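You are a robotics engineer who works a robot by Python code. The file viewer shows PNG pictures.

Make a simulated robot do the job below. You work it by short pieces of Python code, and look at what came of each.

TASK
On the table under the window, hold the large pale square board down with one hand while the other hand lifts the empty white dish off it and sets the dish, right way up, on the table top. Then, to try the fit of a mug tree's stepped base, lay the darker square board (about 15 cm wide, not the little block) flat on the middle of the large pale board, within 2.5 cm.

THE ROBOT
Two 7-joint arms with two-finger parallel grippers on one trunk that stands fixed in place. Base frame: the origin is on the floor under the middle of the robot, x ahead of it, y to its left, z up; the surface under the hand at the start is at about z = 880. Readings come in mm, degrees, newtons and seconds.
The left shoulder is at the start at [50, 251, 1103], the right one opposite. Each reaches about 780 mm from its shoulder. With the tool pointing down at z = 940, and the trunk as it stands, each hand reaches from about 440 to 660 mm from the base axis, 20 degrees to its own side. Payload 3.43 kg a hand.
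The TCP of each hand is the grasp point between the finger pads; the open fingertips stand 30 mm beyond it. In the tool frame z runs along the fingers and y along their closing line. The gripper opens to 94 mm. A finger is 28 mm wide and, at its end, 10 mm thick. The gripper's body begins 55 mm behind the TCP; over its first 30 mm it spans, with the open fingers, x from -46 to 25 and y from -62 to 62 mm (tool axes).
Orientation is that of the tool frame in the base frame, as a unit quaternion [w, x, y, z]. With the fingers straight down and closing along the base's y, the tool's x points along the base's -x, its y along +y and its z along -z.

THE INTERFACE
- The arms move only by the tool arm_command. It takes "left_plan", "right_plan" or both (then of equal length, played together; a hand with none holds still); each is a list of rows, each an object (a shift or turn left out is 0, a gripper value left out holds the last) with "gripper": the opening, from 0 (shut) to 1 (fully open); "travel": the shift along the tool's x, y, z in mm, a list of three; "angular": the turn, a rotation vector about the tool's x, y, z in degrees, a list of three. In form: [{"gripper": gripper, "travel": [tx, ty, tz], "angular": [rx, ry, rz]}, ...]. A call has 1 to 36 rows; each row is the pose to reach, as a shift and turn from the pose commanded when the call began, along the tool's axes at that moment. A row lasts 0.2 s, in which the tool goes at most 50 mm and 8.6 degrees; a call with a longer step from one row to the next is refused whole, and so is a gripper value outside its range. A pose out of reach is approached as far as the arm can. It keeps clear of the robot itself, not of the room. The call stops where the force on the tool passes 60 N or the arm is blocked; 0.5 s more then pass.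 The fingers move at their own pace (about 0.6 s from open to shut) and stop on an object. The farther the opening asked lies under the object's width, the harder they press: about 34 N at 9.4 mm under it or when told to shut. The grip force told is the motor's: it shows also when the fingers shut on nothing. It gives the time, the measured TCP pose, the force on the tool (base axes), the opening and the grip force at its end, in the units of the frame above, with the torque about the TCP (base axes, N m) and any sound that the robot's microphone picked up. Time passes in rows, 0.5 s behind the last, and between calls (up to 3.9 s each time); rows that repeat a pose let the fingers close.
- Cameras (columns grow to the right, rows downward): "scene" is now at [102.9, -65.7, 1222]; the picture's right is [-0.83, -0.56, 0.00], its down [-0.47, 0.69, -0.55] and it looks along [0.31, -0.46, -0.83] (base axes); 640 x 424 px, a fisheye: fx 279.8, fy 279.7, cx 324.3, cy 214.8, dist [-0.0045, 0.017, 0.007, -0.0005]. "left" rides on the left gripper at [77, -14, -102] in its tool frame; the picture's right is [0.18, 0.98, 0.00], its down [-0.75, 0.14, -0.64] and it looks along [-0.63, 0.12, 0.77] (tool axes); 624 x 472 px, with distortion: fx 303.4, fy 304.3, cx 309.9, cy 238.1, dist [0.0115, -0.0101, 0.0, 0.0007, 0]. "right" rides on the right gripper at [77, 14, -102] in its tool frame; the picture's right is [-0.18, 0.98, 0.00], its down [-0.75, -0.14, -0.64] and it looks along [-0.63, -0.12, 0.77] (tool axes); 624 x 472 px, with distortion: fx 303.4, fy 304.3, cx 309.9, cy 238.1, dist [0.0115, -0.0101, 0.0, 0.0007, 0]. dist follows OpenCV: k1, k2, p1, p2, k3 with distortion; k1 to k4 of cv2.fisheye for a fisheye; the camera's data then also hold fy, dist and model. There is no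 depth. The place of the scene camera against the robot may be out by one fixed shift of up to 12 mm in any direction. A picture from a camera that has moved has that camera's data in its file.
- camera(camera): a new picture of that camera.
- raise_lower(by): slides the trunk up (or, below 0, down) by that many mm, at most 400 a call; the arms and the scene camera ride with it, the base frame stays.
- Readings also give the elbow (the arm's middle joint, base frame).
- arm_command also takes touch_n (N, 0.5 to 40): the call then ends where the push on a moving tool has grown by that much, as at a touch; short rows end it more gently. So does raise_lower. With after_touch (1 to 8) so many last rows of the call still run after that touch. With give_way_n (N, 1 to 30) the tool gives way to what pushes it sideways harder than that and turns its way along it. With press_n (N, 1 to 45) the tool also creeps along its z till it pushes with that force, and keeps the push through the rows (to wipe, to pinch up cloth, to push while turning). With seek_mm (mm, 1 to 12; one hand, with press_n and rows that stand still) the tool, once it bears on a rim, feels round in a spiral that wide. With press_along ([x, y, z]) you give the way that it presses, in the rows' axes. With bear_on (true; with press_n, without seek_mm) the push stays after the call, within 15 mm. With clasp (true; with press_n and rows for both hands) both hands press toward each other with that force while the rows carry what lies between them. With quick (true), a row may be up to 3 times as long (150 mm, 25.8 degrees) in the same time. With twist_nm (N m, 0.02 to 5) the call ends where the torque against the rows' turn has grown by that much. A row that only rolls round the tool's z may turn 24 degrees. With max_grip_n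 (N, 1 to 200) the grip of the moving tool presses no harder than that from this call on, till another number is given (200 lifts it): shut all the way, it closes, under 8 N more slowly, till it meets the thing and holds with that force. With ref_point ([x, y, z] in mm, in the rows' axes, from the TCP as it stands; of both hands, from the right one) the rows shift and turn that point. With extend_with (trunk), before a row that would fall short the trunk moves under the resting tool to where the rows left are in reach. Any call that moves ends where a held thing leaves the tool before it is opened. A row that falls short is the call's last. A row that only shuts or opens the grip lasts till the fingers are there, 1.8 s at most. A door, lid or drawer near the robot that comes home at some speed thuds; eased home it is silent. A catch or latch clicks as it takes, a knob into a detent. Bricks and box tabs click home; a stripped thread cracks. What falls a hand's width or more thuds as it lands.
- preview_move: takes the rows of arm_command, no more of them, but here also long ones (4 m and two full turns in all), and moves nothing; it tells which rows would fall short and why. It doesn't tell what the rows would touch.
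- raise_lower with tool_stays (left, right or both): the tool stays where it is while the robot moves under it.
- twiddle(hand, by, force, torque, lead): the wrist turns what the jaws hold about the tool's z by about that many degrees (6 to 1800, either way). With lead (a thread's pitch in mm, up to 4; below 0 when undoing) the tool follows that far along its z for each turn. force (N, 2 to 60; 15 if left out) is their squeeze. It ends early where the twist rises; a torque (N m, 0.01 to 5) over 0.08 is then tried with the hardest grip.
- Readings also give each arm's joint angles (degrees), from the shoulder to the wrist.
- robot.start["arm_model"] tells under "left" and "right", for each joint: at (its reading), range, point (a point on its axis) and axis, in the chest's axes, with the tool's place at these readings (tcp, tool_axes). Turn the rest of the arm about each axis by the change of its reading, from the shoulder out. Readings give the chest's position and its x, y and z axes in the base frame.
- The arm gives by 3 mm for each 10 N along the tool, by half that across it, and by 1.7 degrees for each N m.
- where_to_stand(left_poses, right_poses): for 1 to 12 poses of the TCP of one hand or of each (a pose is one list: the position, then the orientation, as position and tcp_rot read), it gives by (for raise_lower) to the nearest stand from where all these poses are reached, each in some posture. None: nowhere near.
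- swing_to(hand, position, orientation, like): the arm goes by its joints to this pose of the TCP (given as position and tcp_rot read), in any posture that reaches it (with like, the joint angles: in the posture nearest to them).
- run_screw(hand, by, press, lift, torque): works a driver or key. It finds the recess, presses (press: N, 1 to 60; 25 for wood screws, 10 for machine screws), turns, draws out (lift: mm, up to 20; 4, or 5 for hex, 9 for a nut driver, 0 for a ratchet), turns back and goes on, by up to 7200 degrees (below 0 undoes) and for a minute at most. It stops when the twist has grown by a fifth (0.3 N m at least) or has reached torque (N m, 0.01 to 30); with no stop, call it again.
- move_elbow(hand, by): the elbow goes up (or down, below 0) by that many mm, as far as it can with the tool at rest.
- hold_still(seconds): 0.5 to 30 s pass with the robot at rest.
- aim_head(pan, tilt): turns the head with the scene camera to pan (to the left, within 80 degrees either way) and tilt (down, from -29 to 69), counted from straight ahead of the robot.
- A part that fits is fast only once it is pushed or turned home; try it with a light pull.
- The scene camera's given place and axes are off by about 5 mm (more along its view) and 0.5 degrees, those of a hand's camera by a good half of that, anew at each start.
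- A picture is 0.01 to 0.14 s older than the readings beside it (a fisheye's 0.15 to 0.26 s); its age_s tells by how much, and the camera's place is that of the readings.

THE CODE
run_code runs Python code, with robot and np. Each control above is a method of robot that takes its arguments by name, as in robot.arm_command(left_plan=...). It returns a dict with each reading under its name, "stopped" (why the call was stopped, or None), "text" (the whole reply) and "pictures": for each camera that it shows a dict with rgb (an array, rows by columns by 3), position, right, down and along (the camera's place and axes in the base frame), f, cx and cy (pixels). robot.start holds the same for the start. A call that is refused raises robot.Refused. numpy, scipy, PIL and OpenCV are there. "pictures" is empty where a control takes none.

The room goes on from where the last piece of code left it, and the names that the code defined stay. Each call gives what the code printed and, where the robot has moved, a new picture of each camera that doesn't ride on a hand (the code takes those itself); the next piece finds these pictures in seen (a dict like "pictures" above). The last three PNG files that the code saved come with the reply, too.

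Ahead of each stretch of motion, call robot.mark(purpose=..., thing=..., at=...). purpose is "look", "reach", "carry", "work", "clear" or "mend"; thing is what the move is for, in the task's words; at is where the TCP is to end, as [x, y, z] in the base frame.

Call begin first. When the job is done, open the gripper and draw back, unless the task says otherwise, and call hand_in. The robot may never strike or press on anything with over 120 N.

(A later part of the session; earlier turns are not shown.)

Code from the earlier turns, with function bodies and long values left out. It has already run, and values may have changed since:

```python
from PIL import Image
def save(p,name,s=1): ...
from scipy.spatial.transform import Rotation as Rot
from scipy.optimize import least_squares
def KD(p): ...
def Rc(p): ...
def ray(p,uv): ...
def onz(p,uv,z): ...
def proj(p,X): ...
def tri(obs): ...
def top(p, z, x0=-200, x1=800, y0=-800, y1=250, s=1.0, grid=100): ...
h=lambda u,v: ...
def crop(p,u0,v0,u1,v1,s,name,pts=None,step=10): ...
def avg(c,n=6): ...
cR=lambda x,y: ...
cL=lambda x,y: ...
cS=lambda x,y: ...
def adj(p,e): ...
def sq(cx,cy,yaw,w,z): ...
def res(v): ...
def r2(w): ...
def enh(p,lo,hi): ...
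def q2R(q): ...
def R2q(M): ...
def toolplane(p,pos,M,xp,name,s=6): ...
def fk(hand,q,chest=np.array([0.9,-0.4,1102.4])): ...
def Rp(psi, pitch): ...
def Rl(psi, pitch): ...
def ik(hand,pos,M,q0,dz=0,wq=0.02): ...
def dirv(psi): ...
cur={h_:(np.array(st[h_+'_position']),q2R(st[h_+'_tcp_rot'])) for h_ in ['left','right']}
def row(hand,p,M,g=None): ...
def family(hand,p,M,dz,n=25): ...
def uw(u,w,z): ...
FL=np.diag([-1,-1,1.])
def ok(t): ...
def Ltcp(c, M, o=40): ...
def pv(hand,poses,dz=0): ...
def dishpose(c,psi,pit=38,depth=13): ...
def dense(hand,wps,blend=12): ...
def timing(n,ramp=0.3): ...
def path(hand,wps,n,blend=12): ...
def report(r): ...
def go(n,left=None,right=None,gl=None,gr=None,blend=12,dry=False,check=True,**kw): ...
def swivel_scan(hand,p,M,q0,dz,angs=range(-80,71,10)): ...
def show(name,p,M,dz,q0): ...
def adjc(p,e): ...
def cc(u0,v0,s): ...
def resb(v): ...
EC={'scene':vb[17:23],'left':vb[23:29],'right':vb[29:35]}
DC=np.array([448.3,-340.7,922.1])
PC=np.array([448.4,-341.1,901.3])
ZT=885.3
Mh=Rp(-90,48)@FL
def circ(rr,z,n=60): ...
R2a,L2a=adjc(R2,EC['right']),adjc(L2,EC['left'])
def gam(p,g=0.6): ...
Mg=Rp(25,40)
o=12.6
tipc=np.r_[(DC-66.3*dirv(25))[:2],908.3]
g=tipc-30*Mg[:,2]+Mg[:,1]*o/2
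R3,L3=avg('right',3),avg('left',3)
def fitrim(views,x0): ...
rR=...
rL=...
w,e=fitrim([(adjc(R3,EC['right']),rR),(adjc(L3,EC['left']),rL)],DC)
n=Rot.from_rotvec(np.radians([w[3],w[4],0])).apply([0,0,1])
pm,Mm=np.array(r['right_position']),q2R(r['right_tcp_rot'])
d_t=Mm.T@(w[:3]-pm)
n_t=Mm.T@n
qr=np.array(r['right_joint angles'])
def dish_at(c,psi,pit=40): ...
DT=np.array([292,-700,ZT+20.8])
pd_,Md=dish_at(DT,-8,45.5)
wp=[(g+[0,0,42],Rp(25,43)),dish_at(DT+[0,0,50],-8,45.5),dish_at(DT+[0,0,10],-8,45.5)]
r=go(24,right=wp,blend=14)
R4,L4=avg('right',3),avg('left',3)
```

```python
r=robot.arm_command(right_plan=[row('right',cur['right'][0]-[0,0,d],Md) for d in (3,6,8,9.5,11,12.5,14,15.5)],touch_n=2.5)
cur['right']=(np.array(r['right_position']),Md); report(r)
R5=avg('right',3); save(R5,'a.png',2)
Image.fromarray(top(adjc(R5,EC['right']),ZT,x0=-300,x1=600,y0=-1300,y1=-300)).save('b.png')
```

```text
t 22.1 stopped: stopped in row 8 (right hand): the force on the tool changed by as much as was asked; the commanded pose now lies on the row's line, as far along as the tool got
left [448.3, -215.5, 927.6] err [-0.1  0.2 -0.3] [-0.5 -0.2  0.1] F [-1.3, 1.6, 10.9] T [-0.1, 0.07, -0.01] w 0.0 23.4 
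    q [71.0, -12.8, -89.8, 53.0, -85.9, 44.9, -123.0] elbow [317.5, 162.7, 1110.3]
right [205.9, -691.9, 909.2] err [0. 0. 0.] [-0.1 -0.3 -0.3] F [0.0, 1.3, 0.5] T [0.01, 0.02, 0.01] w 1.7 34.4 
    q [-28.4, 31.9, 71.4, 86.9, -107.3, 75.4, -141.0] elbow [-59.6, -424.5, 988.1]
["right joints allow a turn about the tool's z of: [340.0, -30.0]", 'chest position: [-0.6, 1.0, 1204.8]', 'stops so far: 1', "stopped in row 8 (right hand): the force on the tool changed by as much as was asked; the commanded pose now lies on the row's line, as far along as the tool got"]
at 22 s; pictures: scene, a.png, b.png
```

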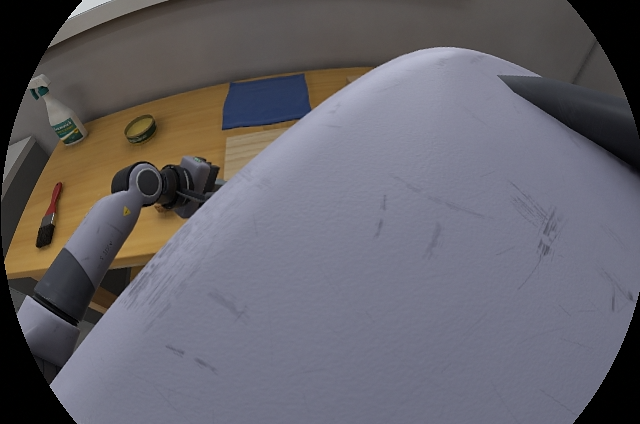

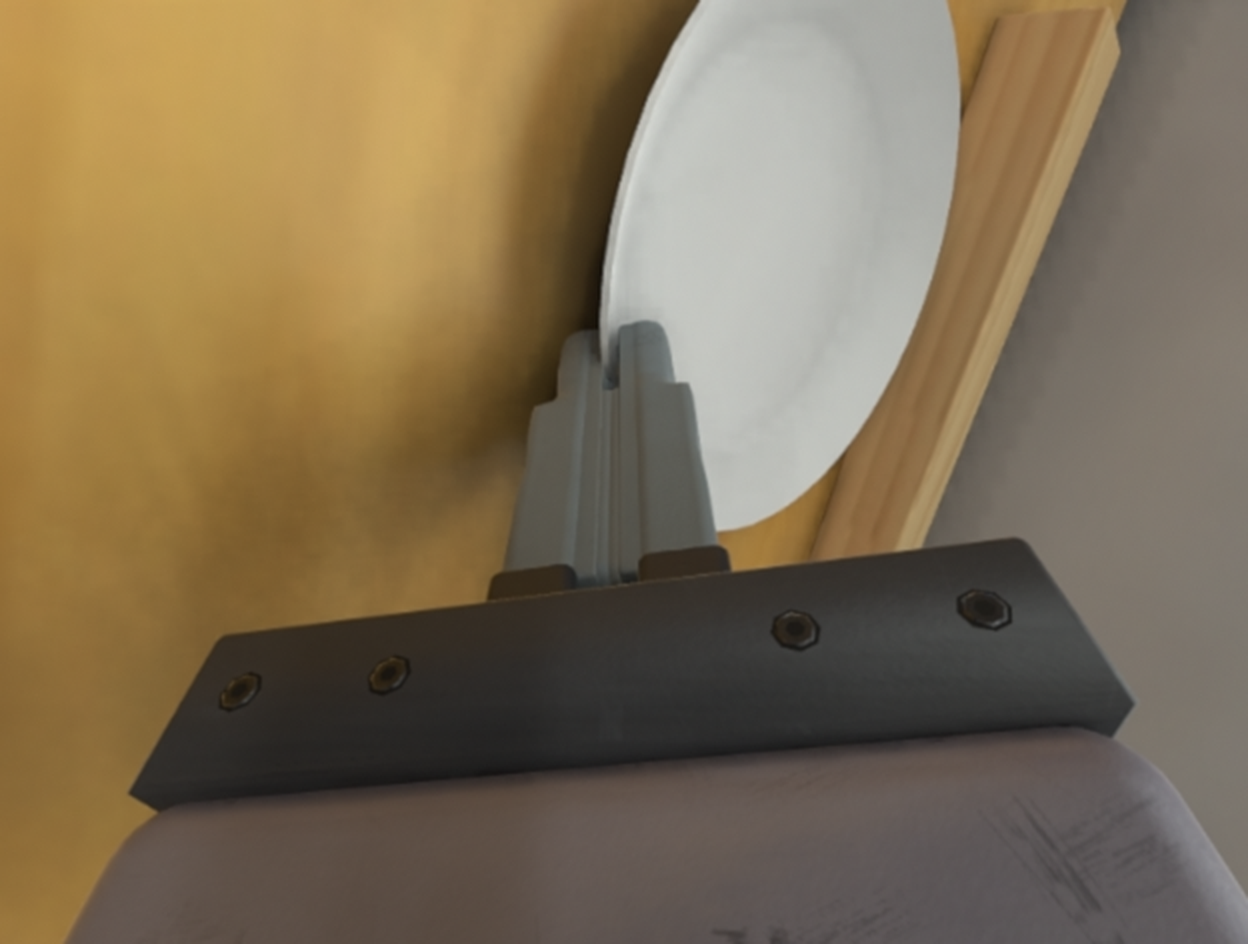

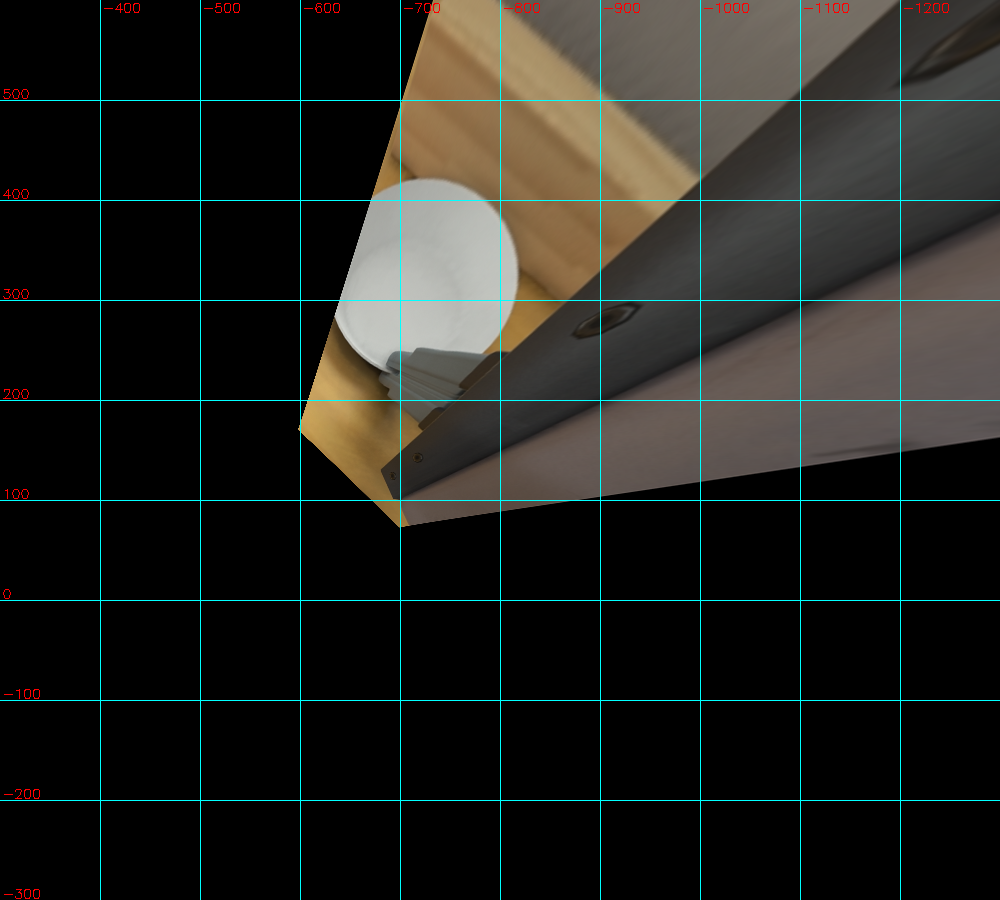

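```python
p0=cur['right'][0]
rows=[{'gripper':13/94,'travel':t} for t in [[0,0.5,-0.1],[0,2.5,-0.2],[0,5,-0.6],[0,5,-3],[0,4.3,-10],[0,3.3,-20],[0,2.8,-29],[0,2.8,-33]]]
pe=p0+Md@np.array(rows[-1]['travel'])
robot.mark(purpose='clear',thing='white dish',at=[float(a) for a in pe])
r=robot.arm_command(right_plan=rows); cur['right']=(pe,Md) if not r['stopped'] else (np.array(r['right_position']),q2R(r['right_tcp_rot'])); report(r)
R6=avg('right',3); save(R6,'a.png',2)
ZT=882.4; PC[2]=900.5; BC=np.array([259.7,-502,ZT]); HW=66
cur['left']=(np.array(r['left_position']),cur['left'][1])
def Lpose(c,head,off,pit,lat=4,o=36,gap=0,hz=9.5):
    # c: board's bottom centre; head: outward normal of the near side
    M=Rp(head-180+off,pit)@FL
    con=np.array(c)+(HW+gap)*dirv(head)+lat*dirv(head-90)+[0,0,hz]
    return (Ltcp(con+14*M[:,0],M,o),M)
def Rpose(c,head,gap=0,hz=3):
    return (np.array(c)-(HW+14+gap)*dirv(head)+[0,0,30+hz],Rp(head-90,90))
def carry(c0,h0,n=5):
    out=[(c0,h0),(c0+[0,0,30],h0)]
    for t in np.linspace(0,1,n+1)[1:]: out.append(((c0+[0,0,30])*(1-t)+(PC+[0,0,12])*t,h0+(135-h0)*t))
    return out+[(PC-[0,0,2],135)]
for dz in [0,-50,-100]:
  for pit in [20,26]:
    for off in [-15,-25]:
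      for c0 in [np.array([236,-388,ZT]),np.array([236,-372,ZT])]:
        a=Lpose(c0,92,off,pit,gap=15)
        seq=[(cur['left'][0]+[-10,15,30],Mh),(a[0]+[0,0,10],a[1])]+[Lpose(c,hd,off,pit,gap=-5) for c,hd in carry(c0,92)]+[Lpose(PC+[0,0,10],135,off,pit,gap=20)]
        print(dz,pit,off,c0[:2],pv('left',seq,dz)[:110])
```

```text
t 24.4 stopped: None
left [448.3, -215.5, 927.7] err [-0.1  0.2 -0.2] [-0.5 -0.2  0.1] F [-0.4, 3.2, 10.5] T [-0.07, 0.04, 0.02] w 0.0 23.1 
    q [71.1, -12.8, -89.8, 53.1, -86.0, 44.9, -122.9] elbow [319.8, 165.6, 1113.5]
right [185.3, -688.9, 935.1] err [0.3 0.1 0.4] [ 0.1  0.1 -0.3] F [-0.5, 0.3, 1.0] T [0.0, 0.02, 0.0] w 12.9 0.1 
    q [-32.2, 31.7, 76.0, 90.6, -105.0, 79.0, -139.1] elbow [-73.8, -427.9, 995.7]
["right joints allow a turn about the tool's z of: [340.0, -30.0]", 'chest position: [-0.6, 0.8, 1204.8]', 'stops so far: 1']
0 20 -15 [ 236. -388.] left : row 3, 8, 9, 10, 11 (row 3: the arm would meet the robot's body; short by 7.0 mm and 0.0 degrees; anoth
0 20 -15 [ 236. -372.] left : row 8, 9, 10, 11 (row 8: the arm would meet the robot's body; short by 24.0 mm and 6.0 degrees; another
0 20 -25 [ 236. -388.] left : row 3, 4, 9 (row 3: the arm would meet the robot's body; short by 21.0 mm and 0.0 degrees; another post
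0 20 -25 [ 236. -372.] left : row 9 (row 9: the arm would meet the robot's body; short by 15.0 mm and 4.0 degrees; another posture of
0 26 -15 [ 236. -388.] left : row 3, 4, 8, 9, 10, 11 (row 3: the arm would meet the robot's body; short by 12.0 mm and 0.0 degrees; t
0 26 -15 [ 236. -372.] left : row 8, 9, 10, 11 (row 8: the arm would meet the robot's body; short by 8.0 mm and 2.0 degrees; the last
0 26 -25 [ 236. -388.] left : row 2, 3, 4, 5 (row 2: the arm would meet the robot's body; short by 4.0 mm and 1.0 degrees; another po
0 26 -25 [ 236. -372.] left : row 3 (row 3: the arm would meet the robot's body; short by 8.0 mm and 0.0 degrees; another posture of 
-50 20 -15 [ 236. -388.] left : row 8, 9, 10, 11 (row 8: the arm would meet the robot's body; short by 16.0 mm and 4.0 degrees; another
-50 20 -15 [ 236. -372.] left : row 8, 9, 10, 11 (row 8: the arm would meet the robot's body; short by 8.0 mm and 2.0 degrees; another 
-50 20 -25 [ 236. -388.] left : row 3 (row 3: the arm would meet the robot's body; short by 11.0 mm and 0.0 degrees; another posture of
-50 20 -25 [ 236. -372.] OK
-50 26 -15 [ 236. -388.] left : row 9, 10, 11 (row 9: the arm would meet the robot's body; short by 25.0 mm and 6.0 degrees; another po
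-50 26 -15 [ 236. -372.] left : row 10, 11 (row 10: joint 5 at its end ; short by 4.0 mm and 0.0 degrees; another posture of the arm re
-50 26 -25 [ 236. -388.] left : row 3, 4 (row 3: the arm would meet the robot's body; short by 11.0 mm and 0.0 degrees; another posture
-50 26 -25 [ 236. -372.] OK
-100 20 -15 [ 236. -388.] left : row 9, 10, 11 (row 9: joint 5 at its end ; short by 19.0 mm and 5.0 degrees; another posture of the arm
-100 20 -15 [ 236. -372.] left : row 9, 10, 11 (row 9: joint 5 at its end ; short by 19.0 mm and 5.0 degrees; another posture of the arm
-100 20 -25 [ 236. -388.] OK
-100 20 -25 [ 236. -372.] OK
-100 26 -15 [ 236. -388.] OK
-100 26 -15 [ 236. -372.] OK
-100 26 -25 [ 236. -388.] left : row 3 (row 3: the arm would meet the robot's body; short by 6.0 mm and 0.0 degrees; another posture of 
-100 26 -25 [ 236. -372.] OK
at 24 s; pictures: scene, a.png
```

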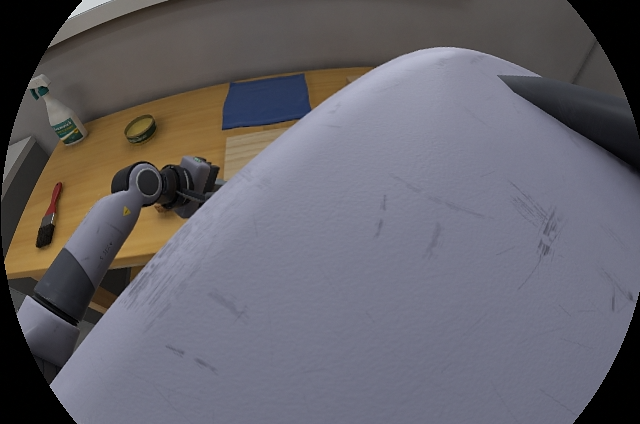

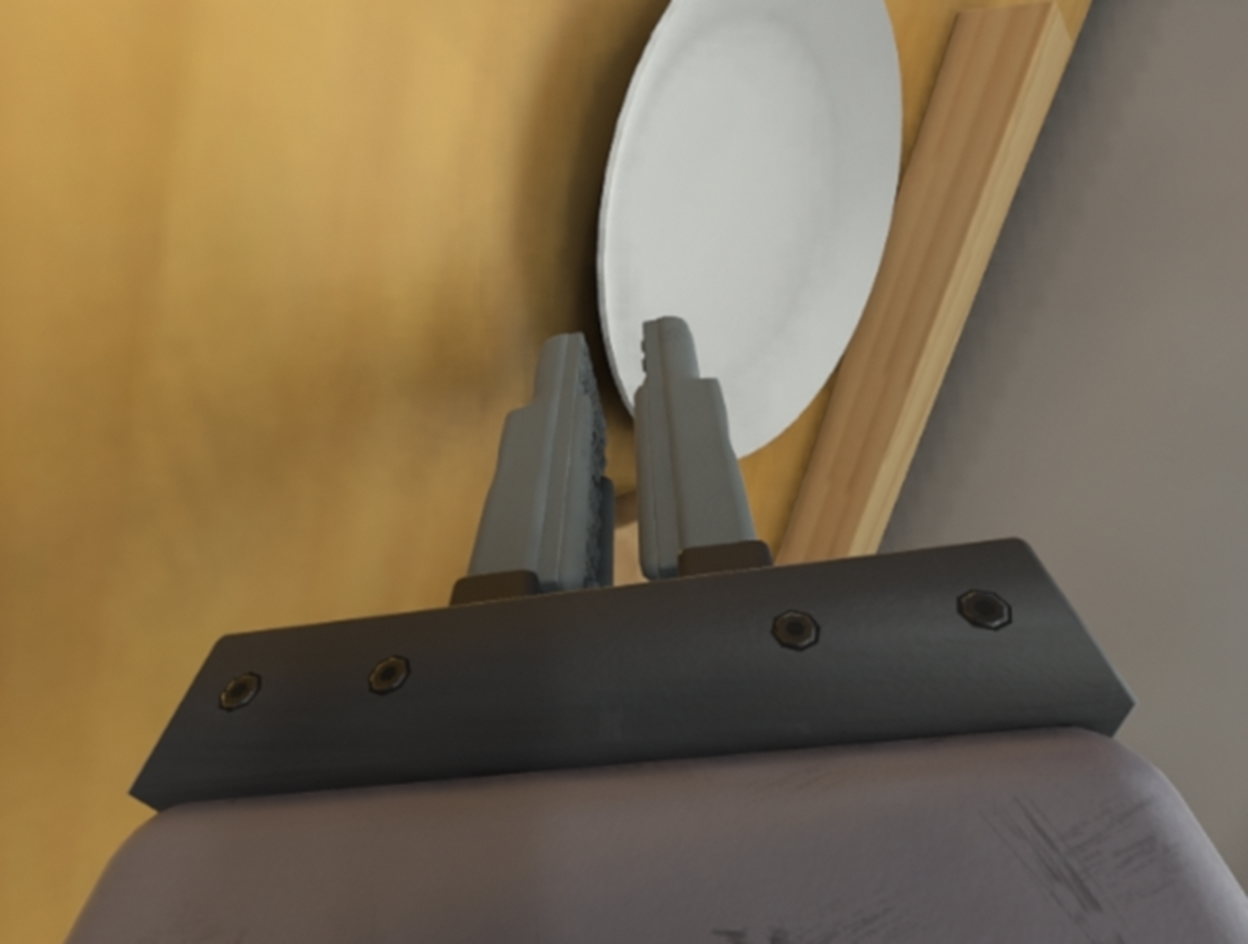

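```python
R6a=adjc(R6,EC['right'])
crop(gam(R6a),270,200,400,300,8,'a.png')
print(onz(R6a,[h(618,498),h(635,490)],ZT),onz(R6a,[h(618,528),h(636,520),h(625,580)],ZT+18))
rr=[h(*q) for q in [(672,3),(630,95),(606,190),(597,280),(605,340),(745,457),(790,425),(850,330),(890,220),(902,120),(888,5)]]
for z in [902,904,906]:
    X=onz(R6a,rr,z); s=least_squares(lambda w:np.hypot(X[:,0]-w[0],X[:,1]-w[1])-w[2],[290,-700,77]); print(z,s.x,np.abs(s.fun).max())
qr=np.array(r['right_joint angles'])
via=(np.array([205,-672,1005.]),Rp(0,70))
hov=Rpose(BC,118.6,gap=8,hz=45)
show('via',*via,100,qr); show('hov',*hov,100,qr); show('push0',*Rpose(BC,118.6),0,qr); show('push1',*Rpose([236,-375,ZT],92),0,qr); show('place',*Rpose(PC,135),0,qr)
```

```text
[[ 208.  -759.7  882.4]
 [ 215.8 -763.3  882.4]] [[ 194.2 -749.6  900.4]
 [ 201.4 -753.4  900.4]
 [ 188.  -772.   900.4]]
902 [ 289.9 -702.7   76.8] 2.9518133398151605
904 [ 287.3 -701.1   75.5] 2.9015356674968587
906 [ 284.7 -699.4   74.2] 2.851258575175663
via 100
   -60 [ -18.   47.   73.   94. -124.  114. -132.] [  -2. -481. 1020.] u-edge -43 margin 1 cost 2.85
   -50 [ -28.   49.   74.   94. -116.  107. -128.] [ -30. -488. 1040.] u-edge -58 margin 8 cost 2.74
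   -40 [ -39.   51.   75.   94. -109.  100. -125.] [ -54. -494. 1065.] u-edge -70 margin 15 cost 2.68
   -30 [ -50.   53.   77.   94. -102.   93. -123.] [ -73. -500. 1093.] u-edge -80 margin 16 cost 2.67
   -20 [ -62.   54.   79.   94.  -95.   86. -122.] [ -87. -504. 1125.] u-edge -87 margin 4 cost 2.71
hov 100
   -40 [  -8.   56.   34.   97. -124.  114. -132.] [  44. -503. 1042.] u-edge 5 margin 1 cost 2.57
   -30 [ -16.   62.   34.   97. -116.  107. -127.] [  30. -519. 1072.] u-edge 6 margin 8 cost 2.42
   -20 [ -26.   68.   36.   97. -109.  100. -124.] [  20. -531. 1104.] u-edge 9 margin 15 cost 2.34
   -10 [ -40.   74.   43.   97. -102.   93. -122.] [  16. -541. 1138.] u-edge 12 margin 22 cost 2.38
   0 [ -64.   78.   59.   97.  -96.   85. -121.] [  16. -546. 1174.] u-edge 16 margin 2 cost 2.67
push0 0
   -30 [ -18.   67.   40.  101. -109.  113. -124.] [  33. -530.  998.] u-edge 17 margin 2 cost 2.51
   -20 [ -33.   72.   48.  101. -102.  106. -121.] [  21. -540. 1031.] u-edge 15 margin 9 cost 2.52
   -10 [ -57.   77.   64.  101.  -96.   98. -120.] [  13. -545. 1067.] u-edge 13 margin 9 cost 2.77
push1 0
   -30 [ -31.   59.   50.  132. -102.  118.  -74.] [ -12. -514.  975.] u-edge -27 margin -3 cost 2.92
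   -20 [-47.  64.  59. 132. -97. 109. -73.] [ -26. -526. 1016.] u-edge -28 margin 6 cost 2.97
   -10 [-67.  68.  73. 132. -93.  99. -72.] [ -35. -534. 1059.] u-edge -29 margin -1 cost 3.19
place 0
   -40 [  59.   44.  -33.   79. -121.  117. -119.] [ 248. -452. 1004.] u-edge 114 margin -2 cost 2.16
   -30 [  65.   49.  -45.   79. -112.  111. -116.] [ 242. -468. 1028.] u-edge 121 margin 4 cost 1.99
   -20 [  73.   53.  -58.   79. -104.  105. -114.] [ 237. -480. 1055.] u-edge 125 margin 10 cost 1.88
   -10 [  82.   56.  -74.   79.  -96.   98. -113.] [ 233. -487. 1084.] u-edge 128 margin 17 cost 1.84
   0 [  94.   57.  -91.   79.  -88.   92. -113.] [ 231. -489. 1113.] u-edge 128 margin 23 cost 1.88
   10 [ 105.   55. -108.   79.  -81.   86. -113.] [ 231. -486. 1143.] u-edge 125 margin 29 cost 1.98
   20 [ 114.   53. -124.   79.  -73.   79. -115.] [ 232. -478. 1172.] u-edge 121 margin 23 cost 2.12
   30 [ 122.   49. -138.   79.  -65.   73. -117.] [ 235. -466. 1198.] u-edge 114 margin 9 cost 2.28
   40 [ 127.   44. -149.   79.  -56.   68. -121.] [ 239. -449. 1223.] u-edge 105 margin -2 cost 2.44
at 24 s; pictures: a.png
```

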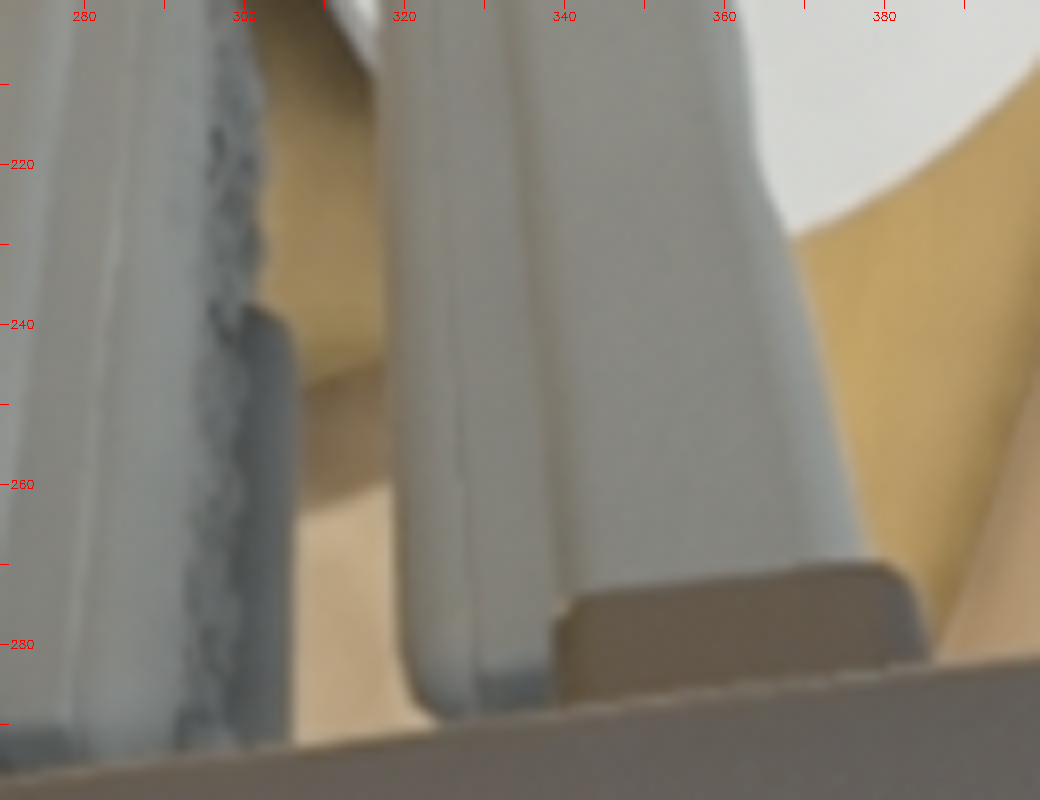

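```python
c0=np.array([236,-374,ZT])
good={}
for pit in [21,24,27]:
    for off in [-20,-25,-30]:
        res_=[]
        for dz in [-65,-80,-95]:
            a=Lpose(c0,92,off,pit,gap=20)
            seq=[(cur['left'][0]+[-10,15,30+dz],Mh),(a[0]+[0,0,10+dz],a[1]),a]+[Lpose(c,hd,off,pit,gap=-5) for c,hd in carry(c0,92)]+[Lpose(PC+[0,0,10],135,off,pit,gap=20)]
            res_.append(pv('left',seq,dz)[:28])
        good[pit,off]=res_; print(pit,off,res_)
PIT,OFF=24,-25
if all(x=='OK' for x in good[PIT,OFF]):
    a=Lpose(c0,92,OFF,PIT,gap=22)
    lmid=(np.array([385,-210,965.]),Rp(-96,42)@FL)
    robot.mark(purpose='clear',thing='large pale square board and white dish',at=[float(x) for x in via[0]])
    r=go(7,left=[(cur['left'][0]+[-3,5,28],Mh),lmid],right=[(cur['right'][0]+[-3,2,35],Rp(-6,54)),via],gl=[0,0,0,36,36,36,36],gr=[13,13,40,80,80,80,80])
    R7,L7=avg('right',4),avg('left',4); save(R7,'a.png',2); save(L7,'b.png',2)
    Image.fromarray(top(adjc(R7,EC['right']),900,x0=0,x1=500,y0=-1000,y1=-500,s=2,grid=50)).save('c.png')
```

```text
21 -20 ['left : row 11, 12 (row 11: t', 'OK', 'OK']
21 -25 ['OK', 'OK', 'OK']
21 -30 ['OK', 'OK', 'OK']
24 -20 ['OK', 'OK', 'OK']
24 -25 ['OK', 'OK', 'OK']
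24 -30 ['OK', 'OK', 'OK']
27 -20 ['OK', 'OK', 'OK']
27 -25 ['OK', 'OK', 'OK']
27 -30 ['OK', 'OK', 'OK']
t 26.3 stopped: None
left [387.5, -209.7, 958.4] err [ 2.5  0.3 -6.6] [-0.3 -0.4 -0.2] F [-0.1, 0.4, 0.5] T [0.0, -0.03, -0.01] w 36.0 0.1 
    q [71.5, -4.1, -90.3, 74.7, -89.2, 40.8, -116.1] elbow [330.8, 210.0, 1113.1]
right [206.0, -671.5, 1004.4] err [ 1.   0.5 -0.6] [-0.   0.  -0.3] F [0.5, 0.7, -0.4] T [0.01, 0.01, 0.04] w 79.4 0.2 
    q [-41.3, 51.3, 74.4, 93.4, -107.3, 98.3, -123.9] elbow [-58.3, -494.0, 1070.2]
["left joints allow a turn about the tool's z of: [50.0, -290.0]", "right joints allow a turn about the tool's z of: [300.0, -50.0]", 'chest position: [-0.4, -0.4, 1204.8]', 'stops so far: 1']
at 26 s; pictures: scene, a.png, b.png, c.png
```

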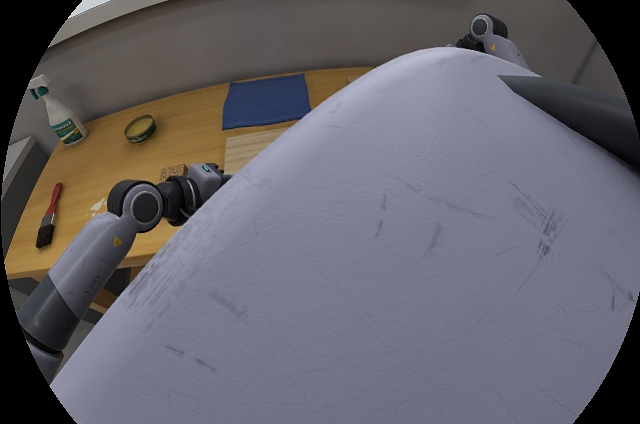

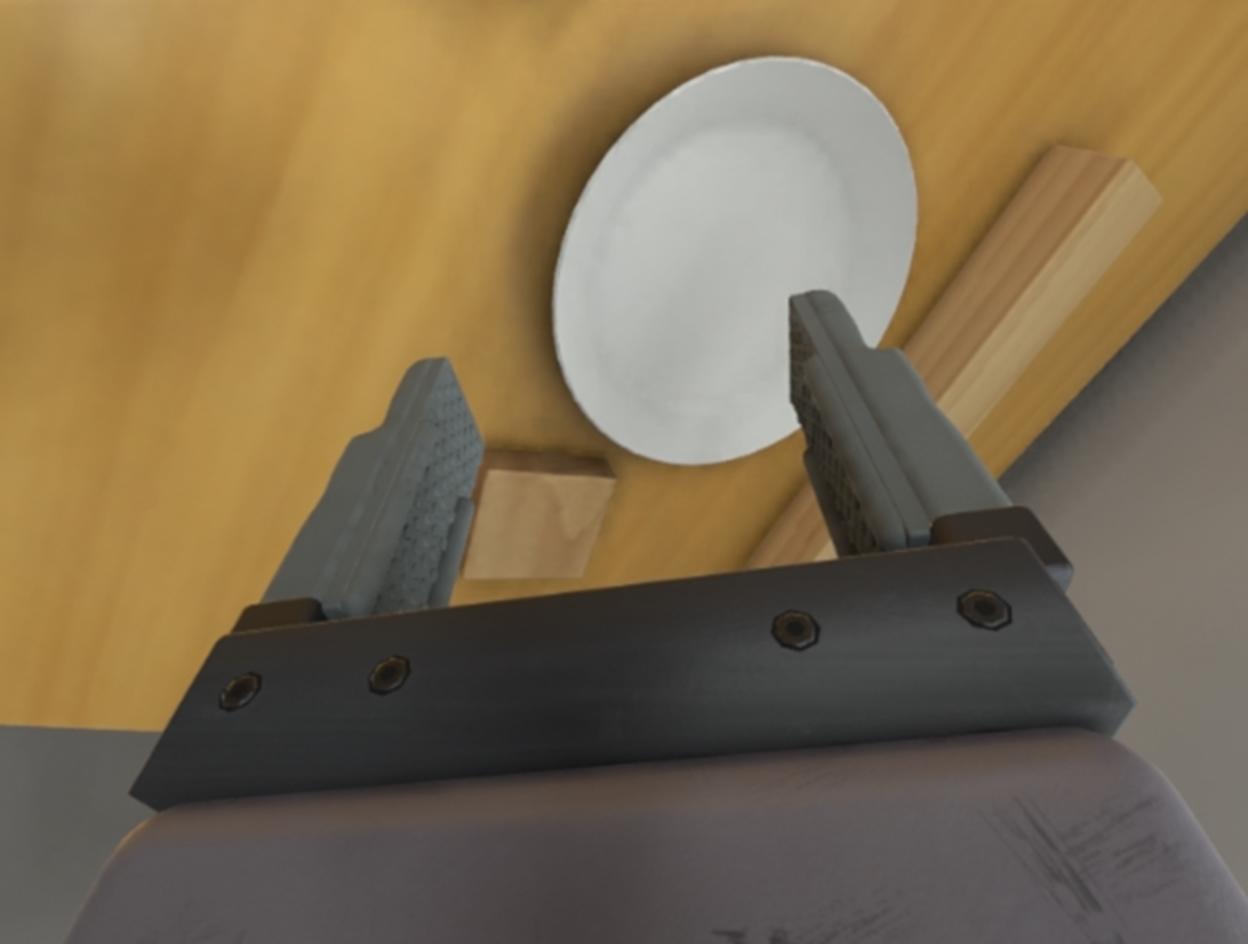

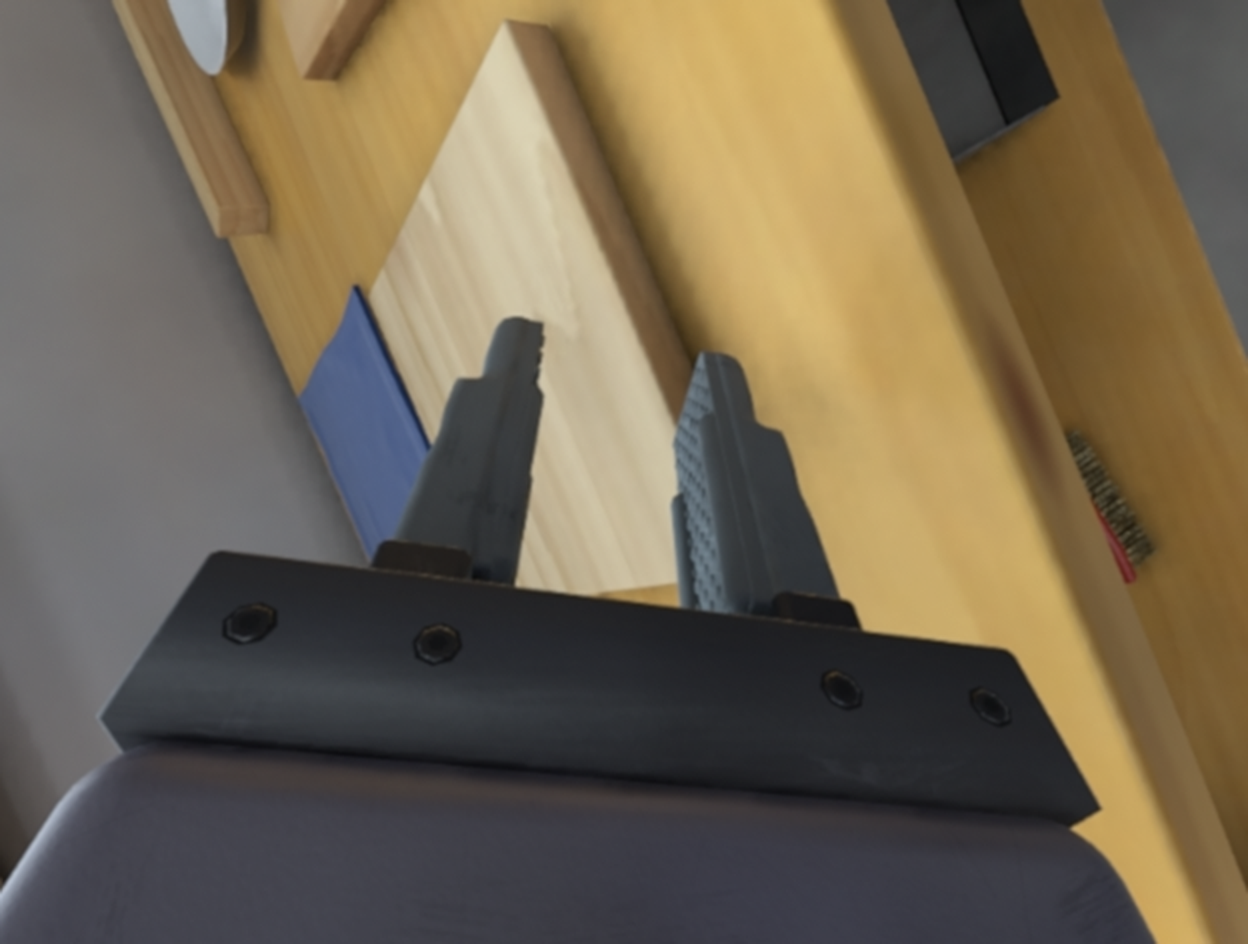

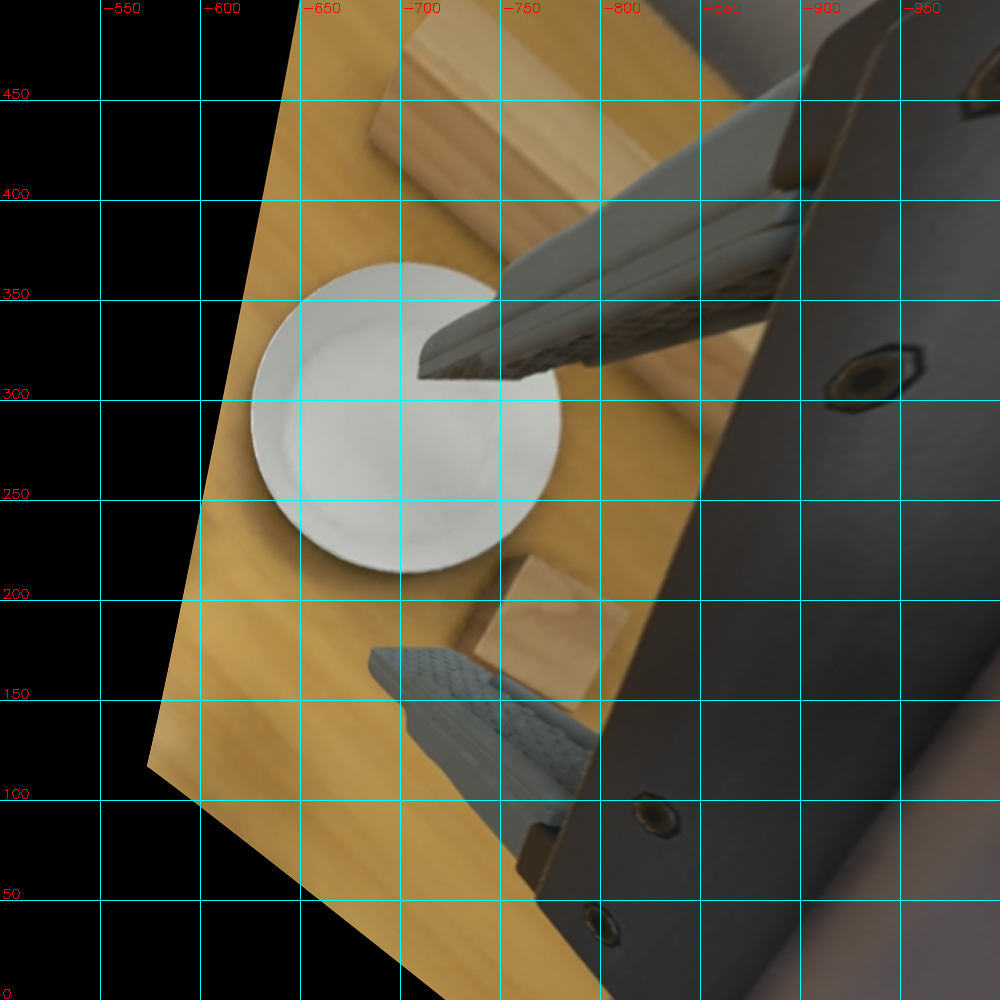

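```python
cur['left']=(np.array(r['left_position']),cur['left'][1])
L7a=adjc(L7,EC['left'])
X=np.r_[sq(448.4,-341.1,-0.2,191.2,900.5),sq(448.4,-341.1,-0.2,191.2,ZT),sq(259.7,-502,73.6,132,900.5),sq(259.7,-502,73.6,132,ZT)]
crop(gam(L7a),120,0,300,160,6,'a.png',proj(L7a,X))
def vert(p,uvt,uvb,zt):
    T=onz(p,uvt,zt); d=ray(p,uvb); t=np.linalg.norm((T-p['position'])[:2])/np.linalg.norm(d[:2]); return T,p['position']+d*t
print(vert(L7a,h(505,19),h(548,25),900.5))
print(vert(L7a,h(302,77),h(335,79),900.5))
print(vert(R2a,h(324,178),h(285,175),900.5))
print(vert(R2a,h(223,557),h(192,533),900.5))
print(vert(adjc(R3,EC['right']),h(236,220),h(197,215),900.5))
print(vert(adjc(R3,EC['right']),h(110,690),h(88,647),900.5))
print(vert(L2a,h(728,448),h(765,425),900.5))
```

```text
(array([ 313.8, -342.9,  900.5]), array([ 313.6, -342.9,  883.4]))
(array([ 349.4, -532.6,  900.5]), array([ 349.3, -532.6,  883.3]))
(array([ 314.4, -341.3,  900.5]), array([ 314.4, -340.8,  884.5]))
(array([ 287.5, -412.8,  900.5]), array([ 287. , -413. ,  885.1]))
(array([ 314.7, -338.3,  900.5]), array([ 314.7, -338.5,  883.2]))
(array([ 287.5, -410.8,  900.5]), array([ 287.4, -410.9,  885.6]))
(array([ 450.2, -207. ,  900.5]), array([ 450.3, -206.8,  883.4]))
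at 26 s; pictures: a.png
```

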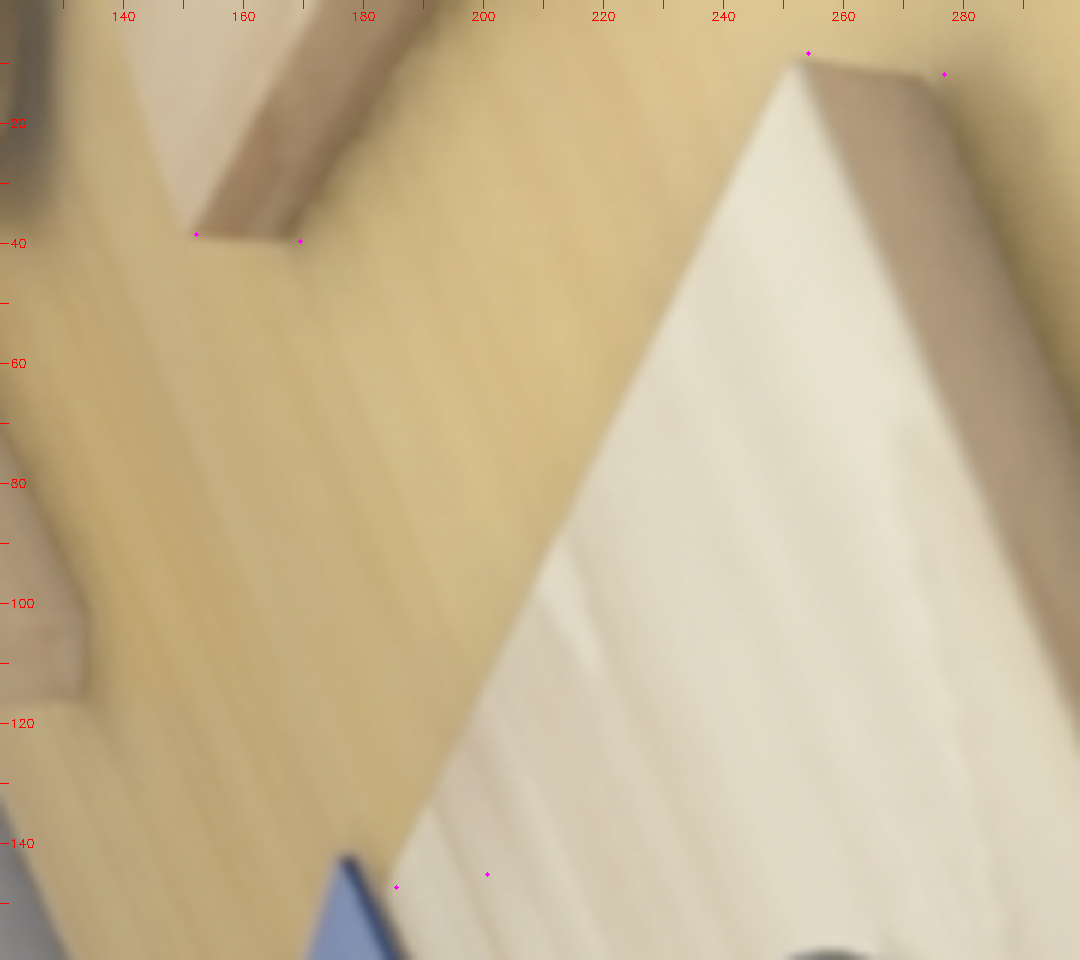

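```python
ZT=883.2; BC[2]=ZT; c0[2]=ZT; PC[:2]=[449.2,-341.4]
a=Lpose(c0,92,OFF,PIT,gap=22,hz=10)
s0=Rpose(BC,118.6,gap=8,hz=2.5)
robot.mark(purpose='reach',thing='darker square board',at=[float(x) for x in s0[0]])
r=go(10,left=[(a[0]+[25,5,25],Rp(-108,28)@FL),(a[0]+[0,0,8],a[1])],right=[(s0[0]+[0,0,88],s0[1])],blend=20)
R8=avg('right',4); R8a=adjc(R8,EC['right']); save(R8,'a.png',2)
Image.fromarray(top(R8a,900.3,x0=150,x1=450,y0=-750,y1=-400,s=3,grid=50)).save('c.png')
```

```text
t 28.8 stopped: None
left [229.9, -262.1, 930.1] err [-2.  -0.1  0.3] [-0.2 -0.  -0.2] F [0.0, -0.3, -0.4] T [0.01, 0.04, -0.01] w 36.0 0.1 
    q [52.4, -8.9, -91.1, 79.8, -83.6, 31.8, -139.2] elbow [276.6, 183.9, 1026.7]
right [302.5, -579.3, 1002.7] err [ 0.7 -0.  -1. ] [ 0.  -0.   0.1] F [-0.1, -0.2, -0.4] T [-0.01, -0.02, -0.02] w 79.4 0.1 
    q [-41.8, 75.5, 50.4, 98.1, -99.8, 99.1, -121.8] elbow [18.3, -543.3, 1153.9]
["left joints allow a turn about the tool's z of: [30.0, -360.0]", "right joints allow a turn about the tool's z of: [300.0, -50.0]", 'chest position: [-0.4, -0.4, 1204.8]', 'stops so far: 1']
at 29 s; pictures: scene, a.png, c.png
```

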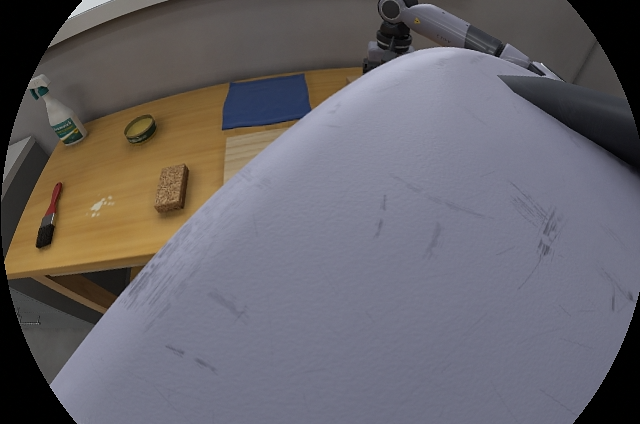

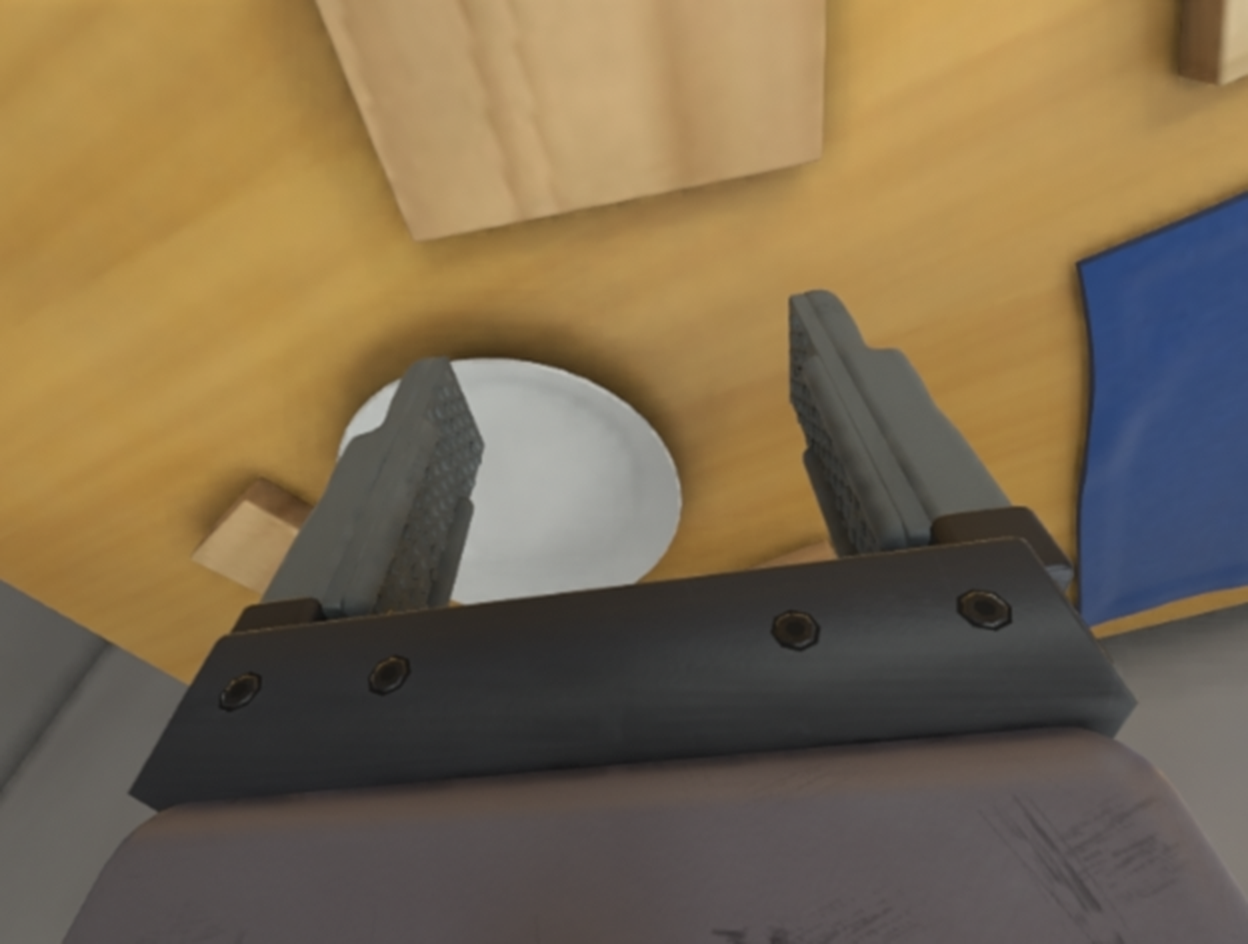

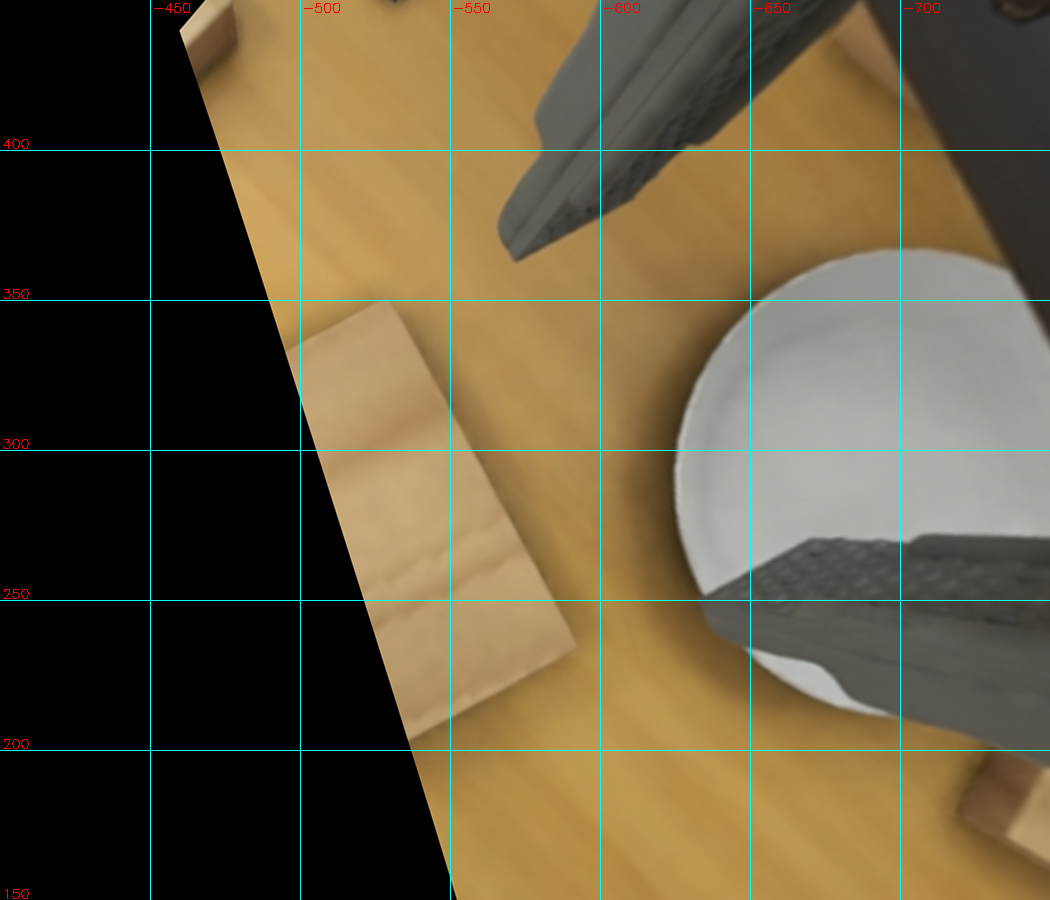

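```python
r=robot.raise_lower(by=-80,tool_stays='left')
for h_ in cur: cur[h_]=(np.array(r[h_+'_position']),q2R(r[h_+'_tcp_rot']))
report(r)
BC=np.array([260.3,-502.5,ZT])
t=np.linspace(0,1,41); hd=118.6+(92-118.6)*np.clip(t/0.75,0,1)
D=np.cumsum([dirv(x) for x in hd],0); D=(D-D[0]); D*=(c0[1]-BC[1])/D[-1,1]; print('natural end',BC+D[-1])
Cs=BC+D+np.outer(t,c0-BC-D[-1])
push=[Rpose(BC,118.6,gap=3,hz=3)]+[Rpose(c,x,hz=2.8) for c,x in zip(Cs,hd)]
print(pv('right',push[::6]+[Rpose(c,x,hz=2.8) for c,x in carry(c0,92)]))
print(pv('left',[Lpose(c,x,OFF,PIT,gap=-5,hz=10) for c,x in carry(c0,92)]+[Lpose(PC+[0,0,10],135,OFF,PIT,gap=20)]))
L8=avg('left',3); save(L8,'a.png',2); R9=avg('right',3); save(R9,'b.png',2)
```

```text
t 30.6 stopped: None
left [230.2, -262.0, 930.6] err [0. 0. 0.] [0. 0. 0.] F [-0.3, -0.4, 1.2] T [0.0, 0.0, 0.02] w 36.0 0.1 
    q [63.4, -8.8, -88.8, 88.5, -86.7, 32.8, -122.9] elbow [313.6, 184.4, 994.8]
right [302.1, -578.7, 924.6] err [0. 0. 0.] [0. 0. 0.] F [0.3, -0.4, 0.1] T [-0.04, 0.0, 0.02] w 79.4 0.0 
    q [-41.9, 75.5, 50.8, 98.1, -99.8, 99.4, -121.9] elbow [19.6, -543.2, 1071.8]
['chest position: [-0.9, 1.4, 1123.8]', 'stops so far: 1']
natural end [ 233.9 -374.   883.2]
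OK
OK
at 31 s; pictures: scene, a.png, b.png
```

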